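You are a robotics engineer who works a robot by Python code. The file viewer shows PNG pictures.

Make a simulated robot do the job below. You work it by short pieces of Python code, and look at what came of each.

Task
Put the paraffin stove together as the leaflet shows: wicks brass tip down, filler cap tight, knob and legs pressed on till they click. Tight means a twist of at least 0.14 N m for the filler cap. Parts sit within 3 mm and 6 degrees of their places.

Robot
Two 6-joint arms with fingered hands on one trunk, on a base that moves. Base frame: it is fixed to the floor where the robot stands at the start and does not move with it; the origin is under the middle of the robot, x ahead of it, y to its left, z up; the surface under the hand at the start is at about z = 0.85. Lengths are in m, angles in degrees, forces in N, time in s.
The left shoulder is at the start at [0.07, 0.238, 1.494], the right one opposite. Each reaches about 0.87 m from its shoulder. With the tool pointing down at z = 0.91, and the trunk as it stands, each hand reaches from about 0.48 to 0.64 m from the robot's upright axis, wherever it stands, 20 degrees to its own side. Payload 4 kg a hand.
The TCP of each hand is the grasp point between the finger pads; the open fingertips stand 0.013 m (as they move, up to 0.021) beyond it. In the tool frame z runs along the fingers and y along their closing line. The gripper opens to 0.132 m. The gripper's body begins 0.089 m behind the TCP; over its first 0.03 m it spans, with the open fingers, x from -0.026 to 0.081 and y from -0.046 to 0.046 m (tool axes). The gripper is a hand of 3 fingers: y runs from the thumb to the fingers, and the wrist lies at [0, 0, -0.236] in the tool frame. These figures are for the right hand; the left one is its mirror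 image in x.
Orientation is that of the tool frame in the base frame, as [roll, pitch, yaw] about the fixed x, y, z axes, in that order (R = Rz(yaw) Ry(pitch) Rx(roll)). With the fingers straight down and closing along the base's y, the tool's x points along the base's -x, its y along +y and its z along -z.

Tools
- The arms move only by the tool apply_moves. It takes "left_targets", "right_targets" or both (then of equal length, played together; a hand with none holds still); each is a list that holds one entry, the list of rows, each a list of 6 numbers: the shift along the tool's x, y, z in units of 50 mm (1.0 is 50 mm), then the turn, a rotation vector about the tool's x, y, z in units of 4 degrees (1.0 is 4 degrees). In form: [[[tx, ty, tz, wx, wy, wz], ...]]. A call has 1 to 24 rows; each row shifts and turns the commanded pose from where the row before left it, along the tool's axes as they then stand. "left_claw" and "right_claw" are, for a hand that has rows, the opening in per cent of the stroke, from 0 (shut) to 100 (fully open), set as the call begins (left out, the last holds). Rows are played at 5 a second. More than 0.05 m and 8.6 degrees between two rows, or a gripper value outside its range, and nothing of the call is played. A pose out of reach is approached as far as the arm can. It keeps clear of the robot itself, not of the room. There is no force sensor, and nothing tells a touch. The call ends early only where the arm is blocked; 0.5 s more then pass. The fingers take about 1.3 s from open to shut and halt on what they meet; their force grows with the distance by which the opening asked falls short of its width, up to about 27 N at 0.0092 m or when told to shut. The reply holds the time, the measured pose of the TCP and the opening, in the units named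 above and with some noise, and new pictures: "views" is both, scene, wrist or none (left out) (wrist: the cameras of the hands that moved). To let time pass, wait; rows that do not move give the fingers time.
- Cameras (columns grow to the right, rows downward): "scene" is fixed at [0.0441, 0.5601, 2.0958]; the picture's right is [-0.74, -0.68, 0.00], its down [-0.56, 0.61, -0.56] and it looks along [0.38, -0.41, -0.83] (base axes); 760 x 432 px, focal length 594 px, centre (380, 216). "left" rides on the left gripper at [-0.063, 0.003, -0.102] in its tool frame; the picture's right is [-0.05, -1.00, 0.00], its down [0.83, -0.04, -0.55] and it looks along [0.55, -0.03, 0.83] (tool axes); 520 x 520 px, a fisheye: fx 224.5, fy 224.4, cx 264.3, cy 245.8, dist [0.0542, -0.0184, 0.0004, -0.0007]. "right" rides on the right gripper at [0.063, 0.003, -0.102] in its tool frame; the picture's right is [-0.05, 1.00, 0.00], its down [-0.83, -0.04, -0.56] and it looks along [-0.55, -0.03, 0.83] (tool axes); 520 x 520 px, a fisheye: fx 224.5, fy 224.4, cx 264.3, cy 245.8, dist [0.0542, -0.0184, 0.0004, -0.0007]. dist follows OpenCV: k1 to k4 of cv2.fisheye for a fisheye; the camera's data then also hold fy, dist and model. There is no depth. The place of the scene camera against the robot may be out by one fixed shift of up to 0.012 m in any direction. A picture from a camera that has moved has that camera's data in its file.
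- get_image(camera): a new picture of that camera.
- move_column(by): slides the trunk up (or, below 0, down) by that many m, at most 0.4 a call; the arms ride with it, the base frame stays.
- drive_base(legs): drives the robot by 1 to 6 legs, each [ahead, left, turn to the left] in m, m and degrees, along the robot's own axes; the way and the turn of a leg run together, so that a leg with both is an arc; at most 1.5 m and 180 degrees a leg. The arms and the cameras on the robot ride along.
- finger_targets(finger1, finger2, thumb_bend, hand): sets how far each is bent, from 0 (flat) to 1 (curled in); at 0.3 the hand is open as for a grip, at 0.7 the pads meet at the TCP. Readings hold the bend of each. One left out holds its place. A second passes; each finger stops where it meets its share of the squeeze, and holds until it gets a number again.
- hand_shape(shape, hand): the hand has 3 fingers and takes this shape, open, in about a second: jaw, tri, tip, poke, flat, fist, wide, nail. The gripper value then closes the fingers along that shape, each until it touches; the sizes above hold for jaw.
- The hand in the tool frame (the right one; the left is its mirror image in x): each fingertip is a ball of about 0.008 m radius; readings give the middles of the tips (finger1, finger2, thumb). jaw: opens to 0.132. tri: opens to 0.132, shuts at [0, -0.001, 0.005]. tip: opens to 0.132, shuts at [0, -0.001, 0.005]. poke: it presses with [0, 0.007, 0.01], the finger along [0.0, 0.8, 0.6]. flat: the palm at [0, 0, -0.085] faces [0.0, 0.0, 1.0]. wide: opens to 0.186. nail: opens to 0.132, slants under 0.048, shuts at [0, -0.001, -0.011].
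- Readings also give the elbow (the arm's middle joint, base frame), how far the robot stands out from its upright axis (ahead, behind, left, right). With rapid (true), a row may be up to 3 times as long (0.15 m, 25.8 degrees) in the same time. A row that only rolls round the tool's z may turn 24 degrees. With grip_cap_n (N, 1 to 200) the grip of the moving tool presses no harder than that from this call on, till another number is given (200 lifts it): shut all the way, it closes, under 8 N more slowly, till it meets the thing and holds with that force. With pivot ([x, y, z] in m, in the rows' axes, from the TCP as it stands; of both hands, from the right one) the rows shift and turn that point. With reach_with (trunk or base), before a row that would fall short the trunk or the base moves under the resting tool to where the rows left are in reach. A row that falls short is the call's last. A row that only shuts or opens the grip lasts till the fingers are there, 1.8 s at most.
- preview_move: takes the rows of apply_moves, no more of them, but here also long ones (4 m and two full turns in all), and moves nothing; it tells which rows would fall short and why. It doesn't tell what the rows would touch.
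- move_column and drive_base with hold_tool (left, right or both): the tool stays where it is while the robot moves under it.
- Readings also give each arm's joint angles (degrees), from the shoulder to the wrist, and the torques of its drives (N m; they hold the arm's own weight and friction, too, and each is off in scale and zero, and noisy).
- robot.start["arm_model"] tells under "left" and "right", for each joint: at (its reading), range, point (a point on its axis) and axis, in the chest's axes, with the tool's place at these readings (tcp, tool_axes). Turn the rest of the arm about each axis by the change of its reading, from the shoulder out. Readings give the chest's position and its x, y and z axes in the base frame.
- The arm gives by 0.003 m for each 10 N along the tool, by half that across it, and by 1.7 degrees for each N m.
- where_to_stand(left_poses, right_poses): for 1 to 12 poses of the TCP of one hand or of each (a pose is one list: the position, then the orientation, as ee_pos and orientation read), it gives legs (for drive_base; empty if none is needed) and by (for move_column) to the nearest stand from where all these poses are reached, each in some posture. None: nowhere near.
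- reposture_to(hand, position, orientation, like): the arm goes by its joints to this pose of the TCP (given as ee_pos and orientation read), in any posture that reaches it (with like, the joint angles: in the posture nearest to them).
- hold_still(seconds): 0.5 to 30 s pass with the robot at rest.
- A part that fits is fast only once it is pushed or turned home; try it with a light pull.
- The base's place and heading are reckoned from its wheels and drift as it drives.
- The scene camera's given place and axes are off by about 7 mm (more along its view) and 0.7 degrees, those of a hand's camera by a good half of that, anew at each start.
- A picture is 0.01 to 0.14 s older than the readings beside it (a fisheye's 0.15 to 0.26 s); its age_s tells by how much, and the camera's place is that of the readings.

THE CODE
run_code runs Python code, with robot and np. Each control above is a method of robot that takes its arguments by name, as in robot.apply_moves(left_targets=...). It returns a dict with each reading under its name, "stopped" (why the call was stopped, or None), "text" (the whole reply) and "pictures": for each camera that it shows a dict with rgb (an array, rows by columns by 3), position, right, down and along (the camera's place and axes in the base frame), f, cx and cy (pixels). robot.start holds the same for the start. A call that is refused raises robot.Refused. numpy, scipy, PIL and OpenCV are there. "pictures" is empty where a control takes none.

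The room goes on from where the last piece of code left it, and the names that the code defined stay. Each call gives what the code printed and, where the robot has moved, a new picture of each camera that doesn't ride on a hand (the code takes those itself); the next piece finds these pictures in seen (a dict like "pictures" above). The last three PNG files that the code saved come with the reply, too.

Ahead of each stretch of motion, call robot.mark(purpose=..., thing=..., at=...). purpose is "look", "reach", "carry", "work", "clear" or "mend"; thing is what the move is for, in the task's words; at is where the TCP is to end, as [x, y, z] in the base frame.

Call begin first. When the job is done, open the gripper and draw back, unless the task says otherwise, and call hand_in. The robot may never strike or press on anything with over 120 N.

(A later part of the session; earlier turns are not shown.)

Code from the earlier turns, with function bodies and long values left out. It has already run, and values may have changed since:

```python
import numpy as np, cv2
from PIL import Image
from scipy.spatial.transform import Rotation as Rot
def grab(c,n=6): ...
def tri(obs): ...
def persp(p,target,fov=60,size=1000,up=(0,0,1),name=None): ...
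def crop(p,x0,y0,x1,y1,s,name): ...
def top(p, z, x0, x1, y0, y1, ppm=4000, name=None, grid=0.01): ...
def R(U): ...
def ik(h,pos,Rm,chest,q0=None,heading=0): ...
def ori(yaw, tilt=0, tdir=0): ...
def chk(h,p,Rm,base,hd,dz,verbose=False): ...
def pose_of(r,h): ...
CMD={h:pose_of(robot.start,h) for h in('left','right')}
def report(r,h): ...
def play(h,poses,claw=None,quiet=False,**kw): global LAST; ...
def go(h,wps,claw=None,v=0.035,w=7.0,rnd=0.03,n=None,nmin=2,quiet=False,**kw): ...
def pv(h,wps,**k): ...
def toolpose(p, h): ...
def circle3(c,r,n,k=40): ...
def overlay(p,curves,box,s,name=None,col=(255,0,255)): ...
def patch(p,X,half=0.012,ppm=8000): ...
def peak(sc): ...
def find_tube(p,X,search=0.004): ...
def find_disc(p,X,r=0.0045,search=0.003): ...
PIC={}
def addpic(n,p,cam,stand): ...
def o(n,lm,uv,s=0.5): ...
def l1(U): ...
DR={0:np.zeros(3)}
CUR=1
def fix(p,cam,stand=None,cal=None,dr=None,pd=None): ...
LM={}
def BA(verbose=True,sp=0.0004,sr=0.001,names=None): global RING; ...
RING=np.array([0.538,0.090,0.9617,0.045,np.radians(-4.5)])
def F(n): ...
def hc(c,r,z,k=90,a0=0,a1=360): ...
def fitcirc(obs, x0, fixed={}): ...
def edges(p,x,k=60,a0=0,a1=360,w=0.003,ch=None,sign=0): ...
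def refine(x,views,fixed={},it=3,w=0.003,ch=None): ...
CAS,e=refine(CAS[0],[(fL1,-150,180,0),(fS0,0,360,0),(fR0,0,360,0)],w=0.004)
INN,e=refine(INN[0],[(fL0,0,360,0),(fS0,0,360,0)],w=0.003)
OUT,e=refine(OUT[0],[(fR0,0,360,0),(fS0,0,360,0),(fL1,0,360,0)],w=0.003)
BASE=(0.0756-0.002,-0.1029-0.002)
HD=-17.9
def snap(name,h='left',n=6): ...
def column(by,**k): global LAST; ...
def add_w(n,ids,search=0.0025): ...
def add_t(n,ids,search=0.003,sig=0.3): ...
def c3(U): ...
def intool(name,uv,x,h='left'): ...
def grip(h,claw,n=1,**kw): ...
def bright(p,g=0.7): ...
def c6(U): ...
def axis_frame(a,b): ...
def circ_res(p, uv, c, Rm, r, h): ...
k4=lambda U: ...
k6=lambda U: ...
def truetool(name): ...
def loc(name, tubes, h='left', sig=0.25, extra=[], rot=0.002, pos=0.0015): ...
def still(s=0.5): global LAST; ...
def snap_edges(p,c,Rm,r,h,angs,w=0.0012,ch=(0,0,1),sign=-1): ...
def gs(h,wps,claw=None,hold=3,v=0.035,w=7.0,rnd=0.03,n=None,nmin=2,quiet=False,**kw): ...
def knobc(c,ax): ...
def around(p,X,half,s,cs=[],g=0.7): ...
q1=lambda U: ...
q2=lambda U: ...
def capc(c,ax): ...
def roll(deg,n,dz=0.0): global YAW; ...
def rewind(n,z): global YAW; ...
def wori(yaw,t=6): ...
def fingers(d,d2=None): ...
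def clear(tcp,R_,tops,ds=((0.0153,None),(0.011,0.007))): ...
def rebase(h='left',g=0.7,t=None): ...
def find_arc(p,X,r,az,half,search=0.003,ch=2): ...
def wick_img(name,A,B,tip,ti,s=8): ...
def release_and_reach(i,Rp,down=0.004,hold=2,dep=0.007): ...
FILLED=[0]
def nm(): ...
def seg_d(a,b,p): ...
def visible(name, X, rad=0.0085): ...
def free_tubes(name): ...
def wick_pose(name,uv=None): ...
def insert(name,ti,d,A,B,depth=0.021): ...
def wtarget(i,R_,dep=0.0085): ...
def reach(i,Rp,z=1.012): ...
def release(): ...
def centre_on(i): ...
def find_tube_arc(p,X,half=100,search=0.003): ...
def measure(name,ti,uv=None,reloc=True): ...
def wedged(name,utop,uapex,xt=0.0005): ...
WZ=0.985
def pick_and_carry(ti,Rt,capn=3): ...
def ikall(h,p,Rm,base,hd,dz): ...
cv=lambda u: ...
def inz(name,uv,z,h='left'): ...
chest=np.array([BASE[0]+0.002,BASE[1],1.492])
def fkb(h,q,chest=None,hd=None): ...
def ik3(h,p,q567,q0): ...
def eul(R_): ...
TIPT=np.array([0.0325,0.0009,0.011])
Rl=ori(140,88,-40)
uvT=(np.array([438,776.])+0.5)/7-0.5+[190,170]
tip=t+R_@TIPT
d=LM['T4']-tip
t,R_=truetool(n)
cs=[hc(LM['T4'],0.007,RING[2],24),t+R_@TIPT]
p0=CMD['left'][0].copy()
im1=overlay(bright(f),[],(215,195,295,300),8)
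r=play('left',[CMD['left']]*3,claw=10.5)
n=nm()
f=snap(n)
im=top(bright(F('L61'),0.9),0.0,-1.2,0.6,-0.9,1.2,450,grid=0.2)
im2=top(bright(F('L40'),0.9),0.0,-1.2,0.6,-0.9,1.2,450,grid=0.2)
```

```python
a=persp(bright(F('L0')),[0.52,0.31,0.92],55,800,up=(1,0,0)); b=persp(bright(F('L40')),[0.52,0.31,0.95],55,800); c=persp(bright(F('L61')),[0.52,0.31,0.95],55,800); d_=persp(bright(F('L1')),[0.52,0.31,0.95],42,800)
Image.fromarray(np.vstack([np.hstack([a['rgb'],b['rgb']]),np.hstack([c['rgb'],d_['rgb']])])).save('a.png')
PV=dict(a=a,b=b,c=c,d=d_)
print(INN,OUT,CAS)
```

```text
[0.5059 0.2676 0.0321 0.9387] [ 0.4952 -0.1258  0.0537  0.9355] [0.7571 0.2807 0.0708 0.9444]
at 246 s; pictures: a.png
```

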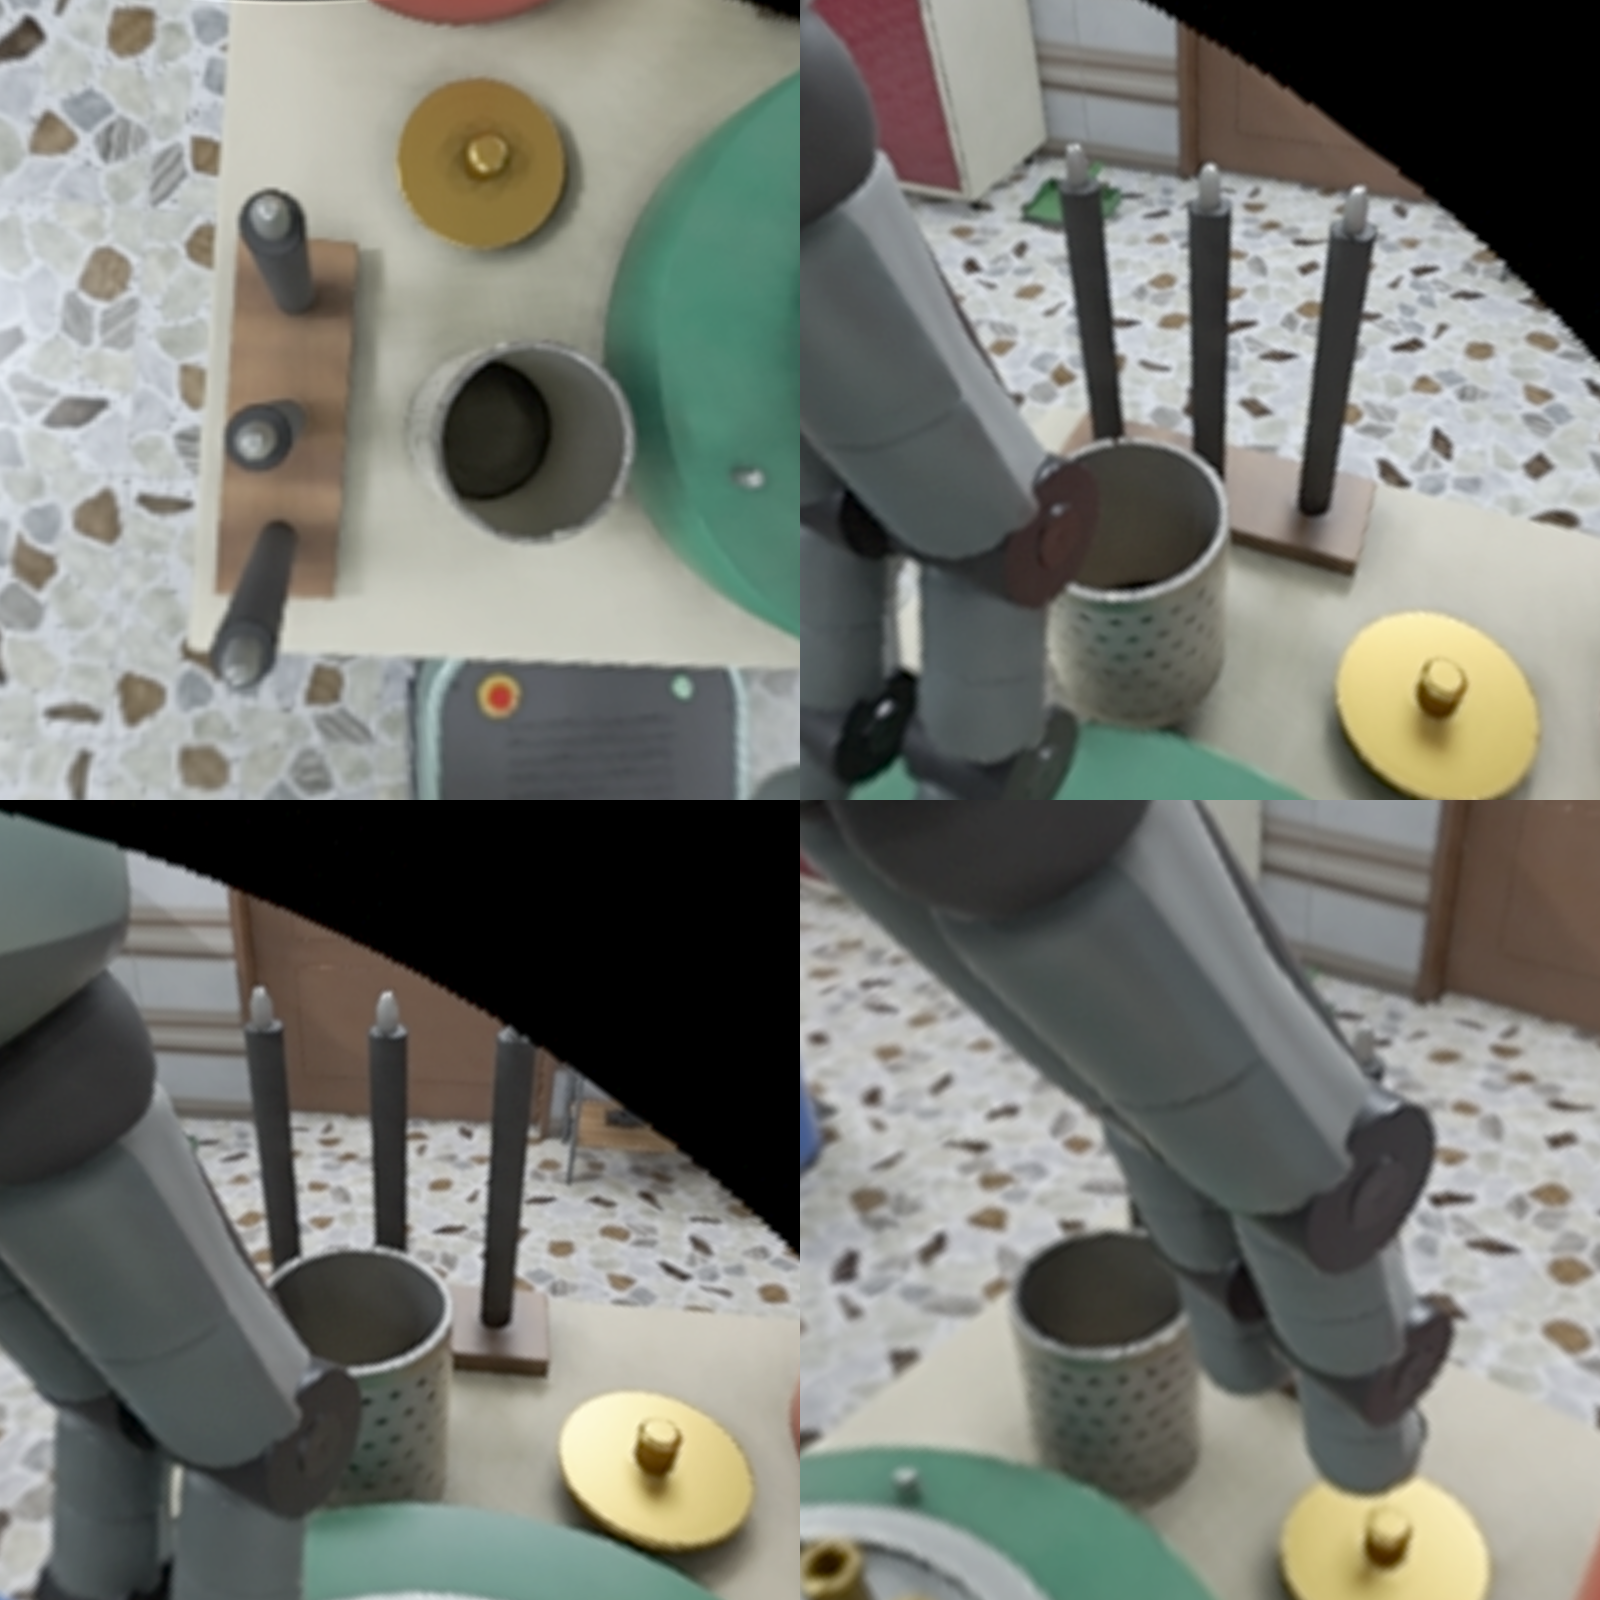

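```python
o=dict(a=(0,0),b=(800,0),c=(0,800),d=(800,800))
def T3(**k): 
    X,e=tri([(PV[a],np.array(u,float)-o[a]) for a,u in k.items()]); return X.round(4),np.ravel(e)
print('pin tips',T3(a=(238,670),b=(1074,146),c=(261,988)),T3(a=(252,440),b=(1210,166),c=(388,993)),T3(a=(266,208),b=(1359,188)))
print('shoulders',T3(a=(246,650),b=(1079,187),c=(263,1026)),T3(a=(259,436),b=(1209,207),c=(388,1032)),T3(a=(273,221),b=(1353,233),c=(516,1040)))
print('foot',T3(a=(294,297),b=(1314,506),c=(496,1320)))
print('block corner',T3(a=(357,243),b=(1354,562),c=(547,1364)))
print('spreader knob top',T3(a=(486,153),b=(1444,676),c=(658,1435),d=(1390,1523)))
print('spreader disc c',T3(a=(482,164),b=(1437,706),c=(656,1470)))
views=[(F('L0'),0,360,-1),(F('L40'),-60,130,-1),(F('L1'),-150,120,-1)]
for v in views: print(refine(INN.copy(),[v],fixed={3:INN[3]},w=0.0025))
x,e=refine(INN.copy(),views,w=0.0025); print(x,e)
ims=[persp(bright(F(k)),np.r_[INN[:2],0.9],28,600,up=(1,0,0) if k=='L0' else (0,0,1)) for k in ('L0','L40','L1')]
Image.fromarray(np.hstack([overlay(q,[hc(x,x[2],x[3],60),hc(x,x[2],0.85,60)],(0,0,600,600),1) for q in ims])).save('a.png')
```

```text
pin tips (array([0.4632, 0.354 , 1.017 ]), array([ 0.4,  0.9,  1.5,  0.8, -0.9, -0.6])) (array([0.5125, 0.3511, 1.017 ]), array([-0.1, -0.6,  0.5,  1. , -0.9, -0.9])) (array([0.5618, 0.348 , 1.0174]), array([-0.1, -0.8, -0.5,  0.1]))
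shoulders (array([0.4627, 0.3539, 1.0018]), array([-0.1, -0.7, -0.1,  0.2, -0.4, -0.2])) (array([0.5124, 0.3509, 1.0019]), array([-0.1, -0.1,  0.7,  1.4, -0.8, -1.2])) (array([0.5623, 0.3477, 1.001 ]), array([-0.3,  1.2, -0. ,  1.5,  0.6, -1.3]))
foot (array([0.5629, 0.3486, 0.8614]), array([-0.2, -1.8, -0.4,  0.7, -1.2, -0.5]))
block corner (array([0.5849, 0.3225, 0.8601]), array([-0.4,  0.9,  1.1,  2.9, -0.7, -2.4]))
spreader knob top (array([0.6202, 0.2709, 0.8748]), array([-0.7, -0.8, -0.5,  2.2, -0.5, -2.8, -0.9,  1.3]))
spreader disc c (array([0.6214, 0.2687, 0.8571]), array([-0.3, -1.7, -0.4,  2.3, -1.9, -1.6]))
(array([0.5043, 0.2685, 0.0345, 0.9387]), 0.85)
(array([0.5079, 0.269 , 0.03  , 0.9387]), 0.68)
(array([0.5054, 0.2686, 0.0308, 0.9387]), 0.99)
[0.5046 0.2679 0.0327 0.9401] 1.01
at 246 s; pictures: a.png
```

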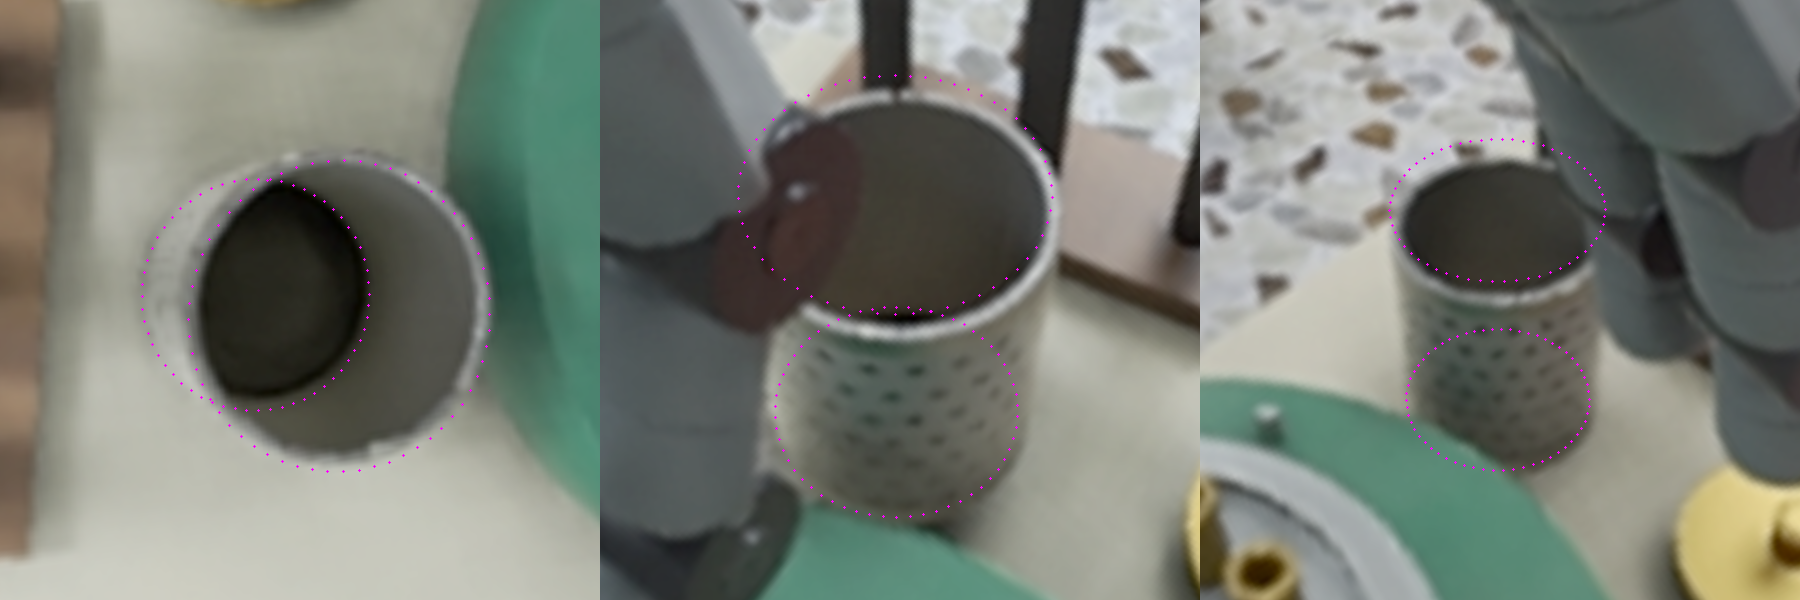

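```python
LEG=np.array([[0.4628,0.354],[0.5124,0.351],[0.5621,0.3479]])
views=[(F('L0'),-10,200,1),(F('L40'),-90,110,1),(F('L1'),-200,20,1)]
x,e=refine(np.array([0.5065,0.267,0.030,0.935]),views,w=0.002); print('inner sleeve, inner edge',x,e); INN=x.copy()
ims=[persp(bright(F(k)),np.r_[INN[:2],0.9],28,600,up=(1,0,0) if k=='L0' else (0,0,1)) for k in ('L0','L40','L1')]
row1=np.hstack([overlay(q,[hc(x,x[2],x[3],60),hc(x,x[2]+0.003,x[3],60),hc(x,x[2]+0.003,0.85,60)],(0,0,600,600),1) for q in ims])
ims=[persp(bright(F(k)),np.r_[RING[:2],0.945],fov,600,up=(1,0,0) if k=='L61' else (0,0,1)) for k,fov in (('L61',55),('L66',38),('L69',55))]
row2=np.hstack([overlay(q,[hc(RING,0.026,0.948,40),hc(RING,0.029,0.9343,40),hc(RING,0.068,0.939,60),hc(RING,0.080,0.9343,60)],(0,0,600,600),1) for q in ims])
Image.fromarray(np.vstack([row1,row2])).save('a.png')
```

```text
inner sleeve, inner edge [0.506  0.2673 0.0311 0.9348] 0.38
at 246 s; pictures: a.png
```

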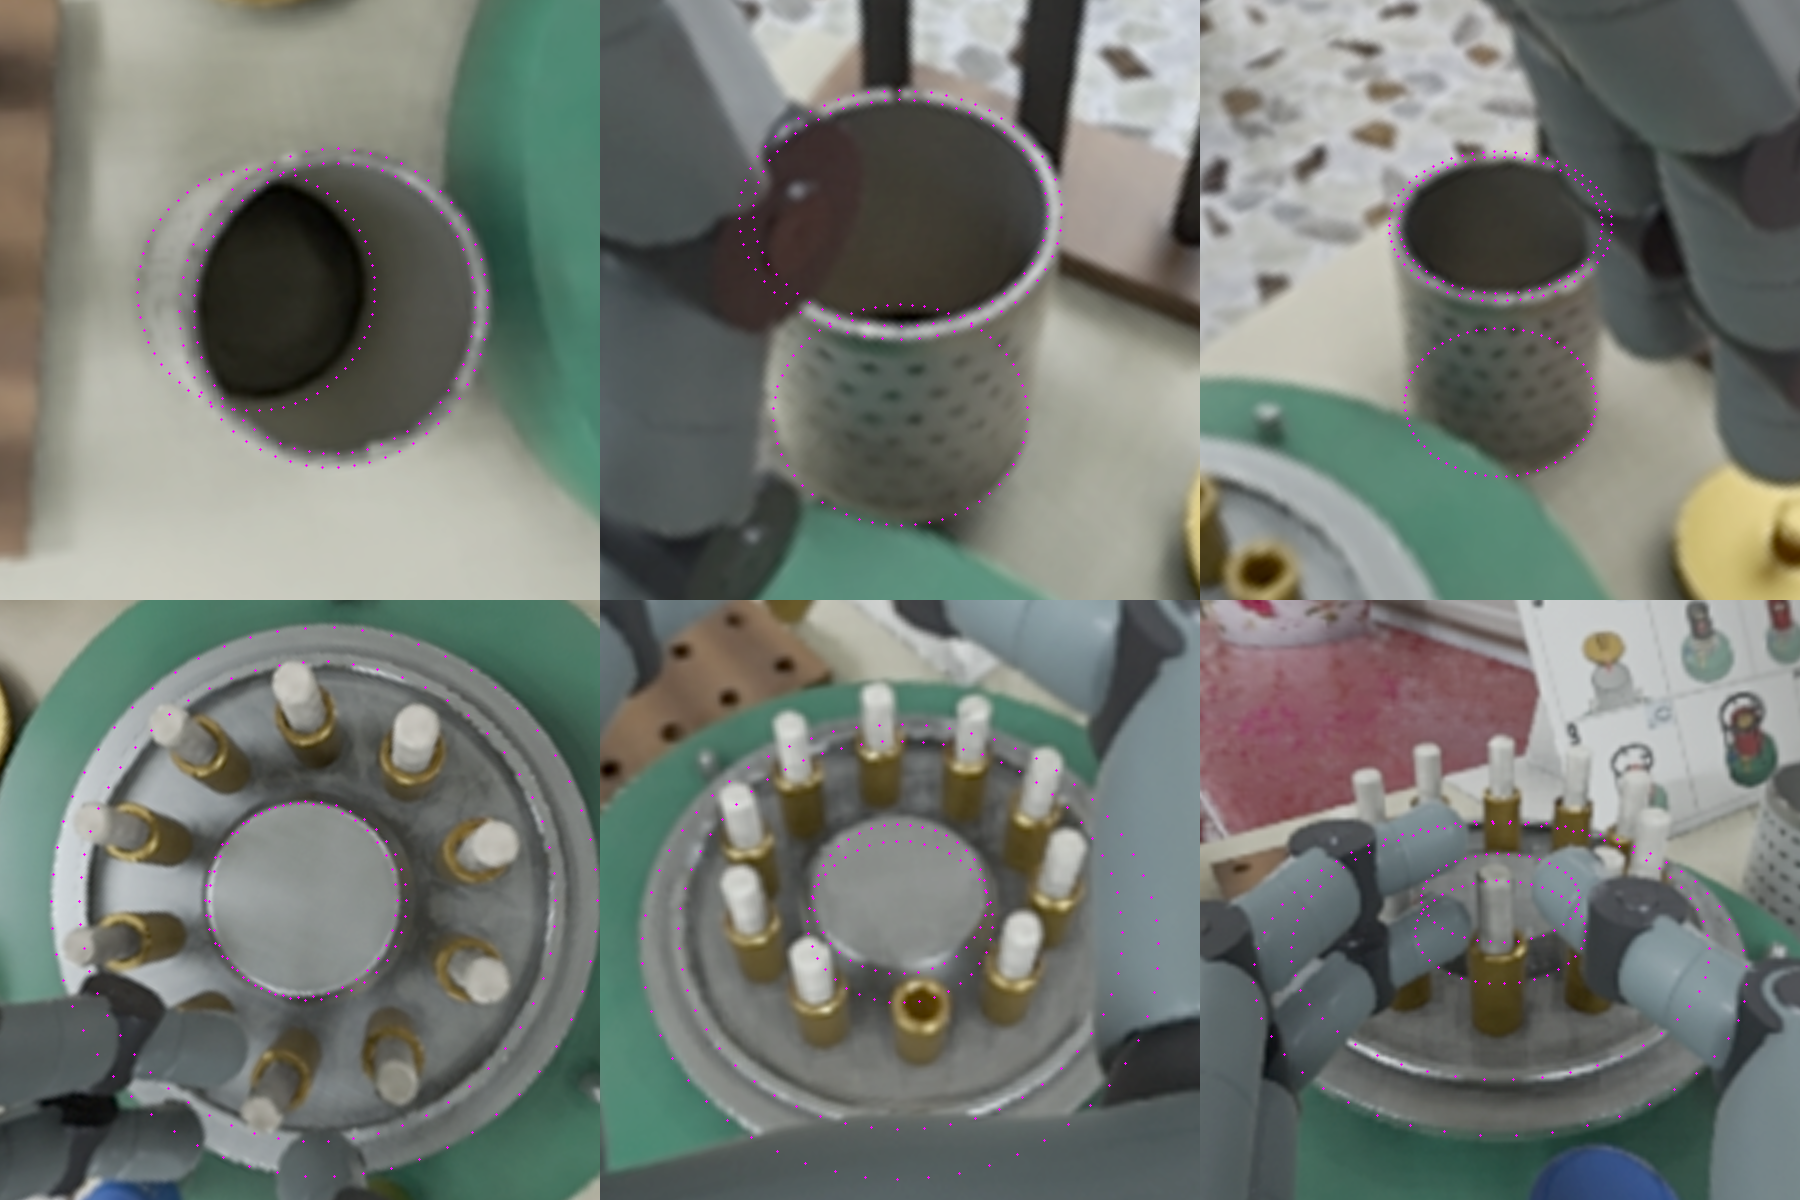

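```python
Cc=RING[:2].copy()
def tl(az,t=32): return ori(180+az,t,az)
def stages(H):
    return {
 'inner':[([0.506,0.267,0.922],tl(0)),([0.506,0.267,1.03],tl(0)),([*Cc,1.085],tl(H+8)),([*Cc,1.005],tl(H+8))],
 'spr':[([0.621,0.269,0.872],tl(0,6)),([*Cc,1.06],tl(0,6)),([*Cc,1.035],tl(0,6))],
 'outer':[([0.495,-0.126,0.92],tl(-50)),([0.495,-0.126,1.08],tl(-50)),([*Cc,1.135],tl(-30)),([*Cc,1.005],tl(-30))],
 'cas':[([0.757,0.281,0.93],tl(5)),([0.72,0.25,1.08],tl(0)),([*Cc,1.14],tl(-15)),([*Cc,1.014],tl(-15))],
 'legs':[([*LEG[2],0.935],ori(180)),([*LEG[0],0.935],ori(180)),([*LM['studA'][:2],0.97],ori(180)),([*LM['studA'][:2],1.02],ori(180)),([*LM['studB'][:2],1.0],ori(180)),([*LM['studC'][:2],1.04],ori(180)),([0.41,0.09,1.04],ori(180))]}
def marg(p,R_,base,H,dz):
    m,q,el=chk('left',np.array(p,float),R_,base,H,dz); return min(m,q[1]-(5-0.45*max(q[0]-10,0))+6),q
res=[]
for Sx,Sy in [(0.12,0.15),(0.08,0.15),(0.04,0.15),(0.08,0.2),(0.04,0.2),(0.12,0.2),(0.08,0.1),(0.04,0.1)]:
    for H in (-22,-32):
        Z=Rot.from_euler('z',H,degrees=True).as_matrix()[:2,:2]; base=np.array([Sx,Sy])-Z@[0.07,0.238]; out={}
        for k,ps in stages(H).items():
            best=max((round(min(marg(p,R_,base,H,dz)[0] for p,R_ in ps)),dz) for dz in (0,-0.05,-0.1,-0.15,-0.2)); out[k]=best
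        print((Sx,Sy),H,base.round(3),out)
```

```text
(0.12, 0.15) -22 [-0.034 -0.044] {'inner': (1, 0), 'spr': (8, 0), 'outer': (-13, 0), 'cas': (12, -0.05), 'legs': (0, 0)}
(0.12, 0.15) -32 [-0.065 -0.015] {'inner': (-31, 0), 'spr': (13, 0), 'outer': (1, 0), 'cas': (12, -0.05), 'legs': (4, 0)}
(0.08, 0.15) -22 [-0.074 -0.044] {'inner': (20, 0), 'spr': (2, -0.05), 'outer': (-7, -0.1), 'cas': (13, -0.1), 'legs': (3, 0)}
(0.08, 0.15) -32 [-0.105 -0.015] {'inner': (-16, 0), 'spr': (8, -0.05), 'outer': (5, -0.05), 'cas': (18, -0.2), 'legs': (3, 0)}
(0.04, 0.15) -22 [-0.114 -0.044] {'inner': (23, -0.05), 'spr': (-6, -0.1), 'outer': (-1, -0.2), 'cas': (-1, -0.15), 'legs': (-8, -0.05)}
(0.04, 0.15) -32 [-0.145 -0.015] {'inner': (5, 0), 'spr': (0, -0.1), 'outer': (11, -0.15), 'cas': (12, -0.2), 'legs': (-8, -0.05)}
(0.08, 0.2) -22 [-0.074  0.006] {'inner': (12, -0.05), 'spr': (1, -0.05), 'outer': (-15, -0.15), 'cas': (5, -0.1), 'legs': (-3, 0)}
(0.08, 0.2) -32 [-0.105  0.035] {'inner': (7, 0), 'spr': (4, -0.05), 'outer': (-1, 0), 'cas': (12, -0.1), 'legs': (-3, 0)}
(0.04, 0.2) -22 [-0.114  0.006] {'inner': (15, -0.1), 'spr': (-8, -0.1), 'outer': (-7, -0.1), 'cas': (1, -0.15), 'legs': (-18, -0.05)}
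(0.04, 0.2) -32 [-0.145  0.035] {'inner': (23, 0), 'spr': (0, -0.1), 'outer': (5, 0), 'cas': (6, -0.15), 'legs': (-13, -0.05)}
(0.12, 0.2) -22 [-0.034  0.006] {'inner': (8, 0), 'spr': (7, 0), 'outer': (-20, -0.1), 'cas': (11, -0.05), 'legs': (-7, 0)}
(0.12, 0.2) -32 [-0.065  0.035] {'inner': (-8, 0), 'spr': (9, 0), 'outer': (-8, 0), 'cas': (14, -0.05), 'legs': (4, 0)}
(0.08, 0.1) -22 [-0.074 -0.094] {'inner': (-1, 0), 'spr': (-3, -0.1), 'outer': (2, 0), 'cas': (17, -0.15), 'legs': (5, 0)}
(0.08, 0.1) -32 [-0.105 -0.065] {'inner': (-35, 0), 'spr': (9, -0.1), 'outer': (-14, 0), 'cas': (-16, -0.05), 'legs': (8, 0)}
(0.04, 0.1) -22 [-0.114 -0.094] {'inner': (30, 0), 'spr': (-7, -0.1), 'outer': (5, -0.15), 'cas': (-1, -0.2), 'legs': (-7, -0.05)}
(0.04, 0.1) -32 [-0.145 -0.065] {'inner': (-15, 0), 'spr': (1, -0.15), 'outer': (12, 0), 'cas': (-9, -0.2), 'legs': (-6, -0.05)}
at 246 s; pictures: none, as the robot has not moved
```

```python
def baseof(S,H): return np.array(S)-Rot.from_euler('z',H,degrees=True).as_matrix()[:2,:2]@[0.07,0.238]
def show(base,H,ps,dzs=(0,),h='left'):
    for p,R_ in ps:
        s=''
        for dz in dzs:
            m,q,el=chk(h,np.array(p,float),R_,base,H,dz); s+=' | dz %.2f m %4.0f %s'%(dz,m,np.round(q[[0,1,3,4,5,6]]).astype(int))
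        print(np.round(p,3),np.round(R_[:,2],2),s)
H=-28; base=baseof((0.085,0.14),H); print(base)
st=stages(H); st['inner']=[([0.506,0.267,0.922],tl(-5)),([0.506,0.267,1.03],tl(-5)),([*Cc,1.085],tl(-20)),([*Cc,1.005],tl(-20))]
for k,ps in st.items(): print(k); show(base,H,ps,(0,-0.06,-0.12))
```

```text
[-0.0885 -0.0373]
inner
[0.506 0.267 0.922] [ 0.53 -0.05 -0.85]  | dz 0.00 m   39 [-27  47  89  26 -34 127] | dz -0.06 m   25 [-37  63 101  26 -35 147] | dz -0.12 m  -19 [-47  85 108  23 -37 172]
[0.506 0.267 1.03 ] [ 0.53 -0.05 -0.85]  | dz 0.00 m  -12 [-48  83 107  21 -34 172] | dz -0.06 m  -46 [-42  89 114  29 -48 172] | dz -0.12 m  -71 [-31  90 118  41 -64 164]
[0.537 0.085 1.085] [ 0.5  -0.18 -0.85]  | dz 0.00 m   29 [ -9  42 115  29 -70 116] | dz -0.06 m   23 [ -7  52 121  36 -75 123] | dz -0.12 m   19 [ -3  63 125  46 -78 130]
[0.537 0.085 1.005] [ 0.5  -0.18 -0.85]  | dz 0.00 m   41 [-10  32 103  22 -61 107] | dz -0.06 m   32 [ -9  39 112  27 -68 113] | dz -0.12 m   25 [ -8  49 119  33 -74 120]
spr
[0.621 0.269 0.872] [ 0.1   0.   -0.99]  | dz 0.00 m  -11 [ 38  33  11  31 -50  79] | dz -0.06 m   19 [ 26  37  39  34 -68  89] | dz -0.12 m   36 [ 20  42  56  39 -78  96]
[0.537 0.085 1.06 ] [ 0.1   0.   -0.99]  | dz 0.00 m   13 [  13   28   95   25 -102  120] | dz -0.06 m    4 [  17   31  101   30 -111  123] | dz -0.12 m   -9 [  20   37  106   38 -115  127]
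[0.537 0.085 1.035] [ 0.1   0.   -0.99]  | dz 0.00 m   16 [ 12  26  92  24 -99 118] | dz -0.06 m    8 [  15   30   98   28 -107  121] | dz -0.12 m   -1 [  19   33  103   33 -115  124]
outer
[ 0.495 -0.126  0.92 ] [ 0.34 -0.41 -0.85]  | dz 0.00 m   23 [  5   0  80  15 -56  63] | dz -0.06 m   24 [  4   1  92  13 -66  66] | dz -0.12 m   24 [  5   1 101  12 -77  69]
[ 0.495 -0.126  1.08 ] [ 0.34 -0.41 -0.85]  | dz 0.00 m   24 [  7   1 107  12 -84  70] | dz -0.06 m   21 [ 11   1 113  12 -94  72] | dz -0.12 m   11 [  18    1  117   13 -104   75]
[0.537 0.085 1.135] [ 0.46 -0.26 -0.85]  | dz 0.00 m   26 [-10  57 118  44 -66 114] | dz -0.06 m   21 [ -9  73 123  54 -64 123] | dz -0.12 m   -3 [ -7  90 125  66 -59 130]
[0.537 0.085 1.005] [ 0.46 -0.26 -0.85]  | dz 0.00 m   43 [-10  36 101  32 -58  95] | dz -0.06 m   34 [-11  44 110  36 -63 103] | dz -0.12 m   27 [-10  55 117  43 -66 112]
cas
[0.757 0.281 0.93 ] [ 0.53  0.05 -0.85]  | dz 0.00 m  -28 [ 42  33  11  33 -26  82] | dz -0.06 m   -8 [ 47  36  12  31 -35  81] | dz -0.12 m   24 [ 32  41  44  30 -53  96]
[0.72 0.25 1.08] [ 0.53  0.   -0.85]  | dz 0.00 m   47 [ 18  45  67  35 -61 104] | dz -0.06 m   47 [ 19  50  74  39 -68 107] | dz -0.12 m   40 [ 22  55  79  42 -75 109]
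[0.537 0.085 1.14 ] [ 0.51 -0.14 -0.85]  | dz 0.00 m   23 [ -6  47 121  31 -79 125] | dz -0.06 m   19 [ -1  56 125  40 -84 131] | dz -0.12 m   16 [  6  64 128  49 -89 135]
[0.537 0.085 1.014] [ 0.51 -0.14 -0.85]  | dz 0.00 m   39 [ -9  30 105  18 -64 113] | dz -0.06 m   30 [ -8  37 114  23 -72 118] | dz -0.12 m   24 [ -6  46 120  30 -79 125]
legs
[0.562 0.348 0.935] [ 0.  0. -1.]  | dz 0.00 m   24 [ 15  46  44  47 -72  85] | dz -0.06 m   36 [  7  53  59  54 -79  93] | dz -0.12 m   32 [  2  62  69  63 -83  99]
[0.463 0.354 0.935] [ 0.  0. -1.]  | dz 0.00 m   46 [-20  58  75  64 -63 104] | dz -0.06 m   31 [-35  77  86  81 -54 113] | dz -0.12 m  -25 [-39  90  86  94 -56 112]
[0.642 0.078 0.97 ] [ 0.  0. -1.]  | dz 0.00 m   10 [ 45  20  30  14 -77 101] | dz -0.06 m   24 [ 41  22  48  16 -91 104] | dz -0.12 m   14 [  41   24   58   18 -101  106]
[0.642 0.078 1.02 ] [ 0.  0. -1.]  | dz 0.00 m   26 [ 41  22  46  16 -89 103] | dz -0.06 m   15 [  41   23   57   18 -100  105] | dz -0.12 m    7 [  43   25   63   19 -108  107]
[0.491 0.179 1.   ] [ 0.  0. -1.]  | dz 0.00 m   25 [ -2  42  93  42 -90 120] | dz -0.06 m   20 [ -2  50 100  50 -95 126] | dz -0.12 m   17 [ -1  59 106  60 -98 132]
[ 0.479 -0.001  1.04 ] [ 0.  0. -1.]  | dz 0.00 m    5 [  14   11   96   11 -110  119] | dz -0.06 m  -15 [  15   14  104   17 -115  122] | dz -0.12 m  -41 [  15   24  112   34 -115  131]
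[0.41 0.09 1.04] [ 0.  0. -1.]  | dz 0.00 m    9 [  -6   30  115   31 -106  130] | dz -0.06 m    2 [  -2   36  121   40 -113  137] | dz -0.12 m   -5 [   2   46  126   53 -115  147]
at 246 s; pictures: none, as the robot has not moved
```

```python
H=-20; base=baseof((0.07,0.12),H); print(base)
st={
 'inner':[([0.506,0.267,0.922],tl(5)),([0.506,0.267,1.03],tl(5)),([*Cc,1.085],tl(-10)),([*Cc,1.005],tl(-10))],
 'spr':[([0.621,0.269,0.872],tl(0,6)),([*Cc,1.06],tl(0,6)),([*Cc,1.035],tl(0,6))],
 'outer':[([0.495,-0.126,0.92],tl(-60)),([0.495,-0.126,0.92],tl(-75)),([0.495,-0.126,1.08],tl(-60)),([*Cc,1.135],tl(-25)),([*Cc,1.005],tl(-25))],
 'cas':[([0.757,0.281,0.93],tl(10)),([0.72,0.25,1.08],tl(0)),([*Cc,1.14],tl(-10)),([*Cc,1.014],tl(-10))],
 'legs':[([*LEG[2],0.935],ori(180)),([*LEG[0],0.935],ori(180)),([*LM['studA'][:2],0.97],ori(180)),([*LM['studA'][:2],1.02],ori(180)),([*LM['studB'][:2],1.0],ori(180)),([*LM['studC'][:2],1.04],ori(180)),([0.41,0.09,1.04],ori(180))]}
for k,ps in st.items(): print(k); show(base,H,ps,(0,-0.08,-0.16))
```

```text
[-0.0772 -0.0797]
inner
[0.506 0.267 0.922] [ 0.53  0.05 -0.85]  | dz 0.00 m   49 [-17  39  87  22 -42 123] | dz -0.08 m   35 [-25  55 102  27 -48 137] | dz -0.16 m   -8 [-40  90 112  31 -42 172]
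[0.506 0.267 1.03 ] [ 0.53  0.05 -0.85]  | dz 0.00 m   27 [-28  63 106  30 -48 145] | dz -0.08 m  -21 [-36  90 115  36 -48 168] | dz -0.16 m  -46 [-20  90 118  50 -67 158]
[0.537 0.085 1.085] [ 0.52 -0.09 -0.85]  | dz 0.00 m   31 [ -2  28 113  18 -78 110] | dz -0.08 m   23 [  4  34 121  25 -90 115] | dz -0.16 m   13 [  14   40  125   33 -102  119]
[0.537 0.085 1.005] [ 0.52 -0.09 -0.85]  | dz 0.00 m   43 [ -4  21 101  13 -66 105] | dz -0.08 m   31 [ -2  28 113  18 -78 110] | dz -0.16 m   23 [  4  34 121  25 -90 115]
spr
[0.621 0.269 0.872] [ 0.1   0.   -0.99]  | dz 0.00 m  -24 [ 42  28  11  26 -48  76] | dz -0.08 m   13 [ 36  32  33  27 -69  82] | dz -0.16 m   30 [ 30  37  55  32 -85  90]
[0.537 0.085 1.06 ] [ 0.1   0.   -0.99]  | dz 0.00 m   11 [  18   20   92   18 -104  110] | dz -0.08 m   -2 [  23   23   99   23 -115  113] | dz -0.16 m  -31 [  24   34  107   40 -115  122]
[0.537 0.085 1.035] [ 0.1   0.   -0.99]  | dz 0.00 m   15 [  17   19   89   17 -100  109] | dz -0.08 m    3 [  21   22   97   21 -112  112] | dz -0.16 m  -23 [  23   31  105   34 -115  119]
outer
[ 0.495 -0.126  0.92 ] [ 0.26 -0.46 -0.85]  | dz 0.00 m   22 [  8  -1  76  22 -61  43] | dz -0.08 m   22 [  7  -1  92  20 -74  49] | dz -0.16 m   22 [ 10  -1 103  19 -88  53]
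[ 0.495 -0.126  0.92 ] [ 0.14 -0.51 -0.85]  | dz 0.00 m   25 [ 13   2  70  31 -66  26] | dz -0.08 m   26 [ 12   3  86  29 -79  34] | dz -0.16 m   23 [ 14   3  98  29 -92  41]
[ 0.495 -0.126  1.08 ] [ 0.26 -0.46 -0.85]  | dz 0.00 m   22 [ 10  -1 103  19 -88  53] | dz -0.08 m   14 [  16   -1  111   19 -101   58] | dz -0.16 m    2 [  25   -1  115   20 -113   63]
[0.537 0.085 1.135] [ 0.48 -0.22 -0.85]  | dz 0.00 m   28 [  0  41 116  37 -78 102] | dz -0.08 m   22 [  7  50 122  46 -86 109] | dz -0.16 m   19 [ 18  54 124  54 -96 113]
[0.537 0.085 1.005] [ 0.48 -0.22 -0.85]  | dz 0.00 m   45 [ -4  27  99  28 -62  89] | dz -0.08 m   33 [ -3  35 111  33 -72  97] | dz -0.16 m   25 [  2  45 119  40 -81 105]
cas
[0.757 0.281 0.93 ] [ 0.52  0.09 -0.85]  | dz 0.00 m  -42 [ 45  28  11  22 -25  88] | dz -0.08 m   -6 [ 53  30  11  21 -36  87] | dz -0.16 m   22 [ 42  34  42  21 -58  96]
[0.72 0.25 1.08] [ 0.53  0.   -0.85]  | dz 0.00 m   40 [ 29  37  60  30 -62  93] | dz -0.08 m   42 [ 31  41  70  32 -73  96] | dz -0.16 m   32 [ 37  44  74  34 -83  97]
[0.537 0.085 1.14 ] [ 0.52 -0.09 -0.85]  | dz 0.00 m   26 [  2  32 118  23 -87 114] | dz -0.08 m   17 [ 10  38 124  31 -98 118] | dz -0.16 m    5 [  23   41  126   38 -110  120]
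[0.537 0.085 1.014] [ 0.52 -0.09 -0.85]  | dz 0.00 m   41 [ -4  22 103  14 -67 106] | dz -0.08 m   30 [ -1  28 114  19 -80 111] | dz -0.16 m   23 [  5  35 121  26 -91 116]
legs
[0.562 0.348 0.935] [ 0.  0. -1.]  | dz 0.00 m    9 [ 32  39  29  34 -71  75] | dz -0.08 m   30 [ 21  46  54  42 -85  85] | dz -0.16 m   20 [ 20  53  66  49 -95  91]
[0.463 0.354 0.935] [ 0.  0. -1.]  | dz 0.00 m   43 [ -5  50  68  53 -72  93] | dz -0.08 m   42 [-14  65  83  67 -73 103] | dz -0.16 m   -9 [-29  90  89  91 -63 109]
[0.642 0.078 0.97 ] [ 0.  0. -1.]  | dz 0.00 m   -2 [ 57  14  11   8 -68  95] | dz -0.08 m   23 [ 46  16  45  11 -92  99] | dz -0.16 m    9 [  47   18   57   12 -106  100]
[0.642 0.078 1.02 ] [ 0.  0. -1.]  | dz 0.00 m   18 [ 47  15  38  10 -86  98] | dz -0.08 m   14 [  46   17   54   12 -101  100] | dz -0.16 m    3 [  50   18   61   12 -112  101]
[0.491 0.179 1.   ] [ 0.  0. -1.]  | dz 0.00 m   20 [  6  34  89  34 -95 109] | dz -0.08 m   11 [   8   41   99   42 -104  116] | dz -0.16 m    2 [  13   48  105   51 -113  122]
[ 0.479 -0.001  1.04 ] [ 0.  0. -1.]  | dz 0.00 m    5 [  16    4   94    5 -110  110] | dz -0.08 m  -29 [  17    8  105   10 -115  113] | dz -0.16 m  -63 [  17   24  115   39 -115  128]
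[0.41 0.09 1.04] [ 0.  0. -1.]  | dz 0.00 m    6 [  -1   22  112   24 -109  119] | dz -0.08 m  -11 [   2   33  122   40 -115  130] | dz -0.16 m  -22 [   7   48  128   60 -115  143]
at 246 s; pictures: none, as the robot has not moved
```

```python
p0=CMD['left'][0].copy(); zb=-Rl[:,2]
robot.mark(purpose='clear',thing='fallen wick',at=(p0+0.02*zb+[0,0,0.085]).tolist())
r=gs('left',[(p0+0.008*zb+[0,0,0.022],Rl),(p0+0.012*zb+[0,0,0.085],Rl)],v=0.028,rnd=0.01,hold=1)
n=nm(); f=snap(n,n=3); print(n)
Image.fromarray(persp(bright(f),np.r_[Cc,0.96],50,800)['rgb']).save('a.png')
robot.mark(purpose='reach',thing='inner sleeve',at=[0.506,0.267,0.922])
r=robot.drive_base(legs=[[-0.152,-0.025,-2.1]]); LAST=r; print(r['text'])
```

```text
left t 247.8 pos [0.4865 0.1265 1.0677] err mm [ 1.  -0.9 -1.1] rot [0.1 0.1 0.1] w 0.0138 stop None
L70 tool by cam [0.4863 0.1272 1.0671] err mm [ 0.8 -0.2 -1.7] rot [0.18 0.05 0.06]
L70
clock: 249.8
left_ee_pos: [0.3425, 0.1384, 1.0666]
left_orientation: [179.3, 88.0, 137.5]
left_width: 0.0138
left_shape: tip
left_bend: [0.66, 0.66, 0.66]
left_fingertips: [[-0.0124, 0.015, 0.0056], [0.0119, 0.0149, 0.0048], [-0.0002, -0.0161, 0.0038]]
left_joint angles: [-51.6, 39.5, 0.0, 97.9, 13.1, 45.2, 104.7]
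left_joint torques: [-1.96, 4.69, 0.08, 3.47, 0.13, 0.87, 0.0]
left_elbow: [-0.0205, 0.3723, 1.3176]
right_ee_pos: [0.1541, -0.4387, 1.0207]
right_orientation: [180.0, 0.2, 160.0]
right_width: 0.1319
right_shape: jaw
right_bend: [0.3, 0.3, 0.3]
right_fingertips: [[0.0119, 0.0737, 0.0048], [-0.0119, 0.0735, 0.0053], [0.0006, -0.075, 0.0042]]
right_joint angles: [-12.5, 7.5, 0.0, 122.6, 7.8, -109.7, -85.7]
right_joint torques: [5.59, 0.92, 1.62, 8.21, -0.09, 0.1, 0.28]
right_elbow: [-0.1385, -0.3536, 1.1801]
trunk travel left (down, up): [-0.94, 0.0]
robot x, y, heading: [-0.0737, -0.0767, -19.5]
stands out: [0.376, 0.269, 0.512, 0.346]
chest position: [-0.0738, -0.0766, 1.4933]
chest axes: [[0.94, -0.3413, 0.0007], [0.3413, 0.94, -0.0004], [-0.0005, 0.0006, 1.0]]
at 250 s; pictures: scene, a.png
```

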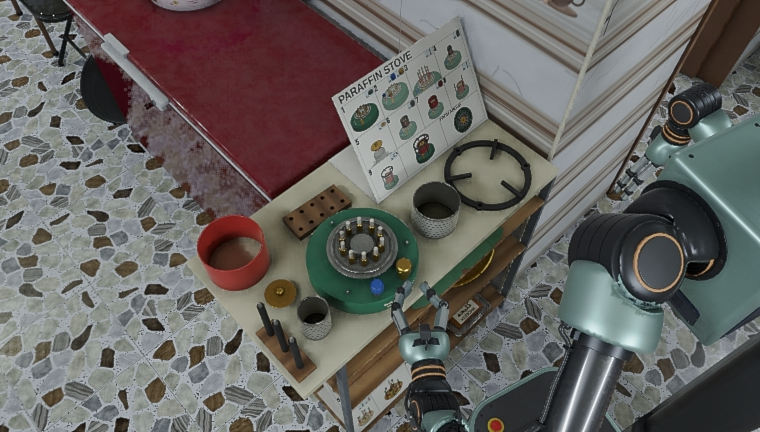

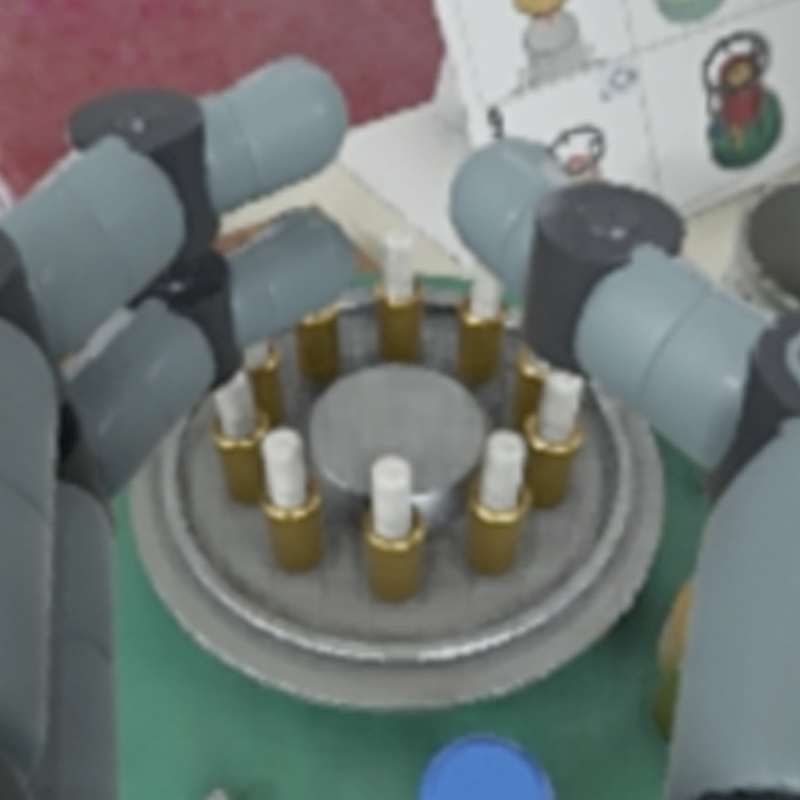

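```python
def newstand(r):
    global BASE,HD,CUR,chest
    x,y,h=r['robot x, y, heading']; BASE=np.array([x,y]); HD=h; DR[CUR]=np.zeros(3); CUR+=1; chest=np.array(r['chest position'])
    for h_ in CMD: CMD[h_]=pose_of(r,h_)
newstand(LAST); print(CUR,DR)
S6=grab('scene',10); addpic('S6',S6,'scene',CUR); crop(S6,400,120,570,250,7,'b.png')
n=nm(); f=snap(n); print(n); Image.fromarray(bright(f)['rgb']).resize((1040,1040),Image.BICUBIC).save('a.png')
def jpath(h,P_,R_,q0):
    q,e,_=ik(h,P_,R_,np.array(LAST['chest position']),q0=q0,heading=HD); qa=np.array(LAST[h+'_joint angles']); print(q.round(),round(e,2))
    for s in np.linspace(0,1,9):
        p,R1,c=fkb(h,qa+(q-qa)*s); print(round(s,2),p.round(3),R1[:,2].round(2),'wrist',c[5].round(3))
    return q
PP=np.array([0.47,0.235,1.06]); RP=tl(2); qP=jpath('left',PP,RP,[-20,50,0,100,25,-50,130])
```

```text
2 {0: array([-0.0017,  0.    ,  0.0037]), 1: array([0., 0., 0.])}
L71 tool by cam [0.3438 0.1382 1.0676] err mm [ 1.3 -0.2  1. ] rot [ 0.11  0.08 -0.11]
L71
[-38.  77.   0. 118.  25. -48. 163.] 0.0
0.0 [0.339 0.142 1.068] [ 0.75 -0.66 -0.03] wrist [0.162 0.298 1.076]
0.12 [0.369 0.141 1.053] [ 0.74 -0.65 -0.17] wrist [0.195 0.296 1.095]
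0.25 [0.394 0.143 1.041] [ 0.71 -0.63 -0.31] wrist [0.225 0.291 1.116]
0.38 [0.415 0.149 1.032] [ 0.69 -0.57 -0.45] wrist [0.253 0.285 1.138]
0.5 [0.433 0.159 1.027] [ 0.66 -0.5  -0.57] wrist [0.278 0.276 1.161]
0.62 [0.447 0.173 1.027] [ 0.62 -0.4  -0.67] wrist [0.3   0.267 1.186]
0.75 [0.457 0.19  1.031] [ 0.59 -0.28 -0.76] wrist [0.318 0.256 1.211]
0.88 [0.465 0.211 1.042] [ 0.56 -0.14 -0.82] wrist [0.333 0.243 1.236]
1.0 [0.47  0.235 1.06 ] [ 0.53  0.02 -0.85] wrist [0.345 0.231 1.26 ]
at 250 s; pictures: b.png, a.png
```

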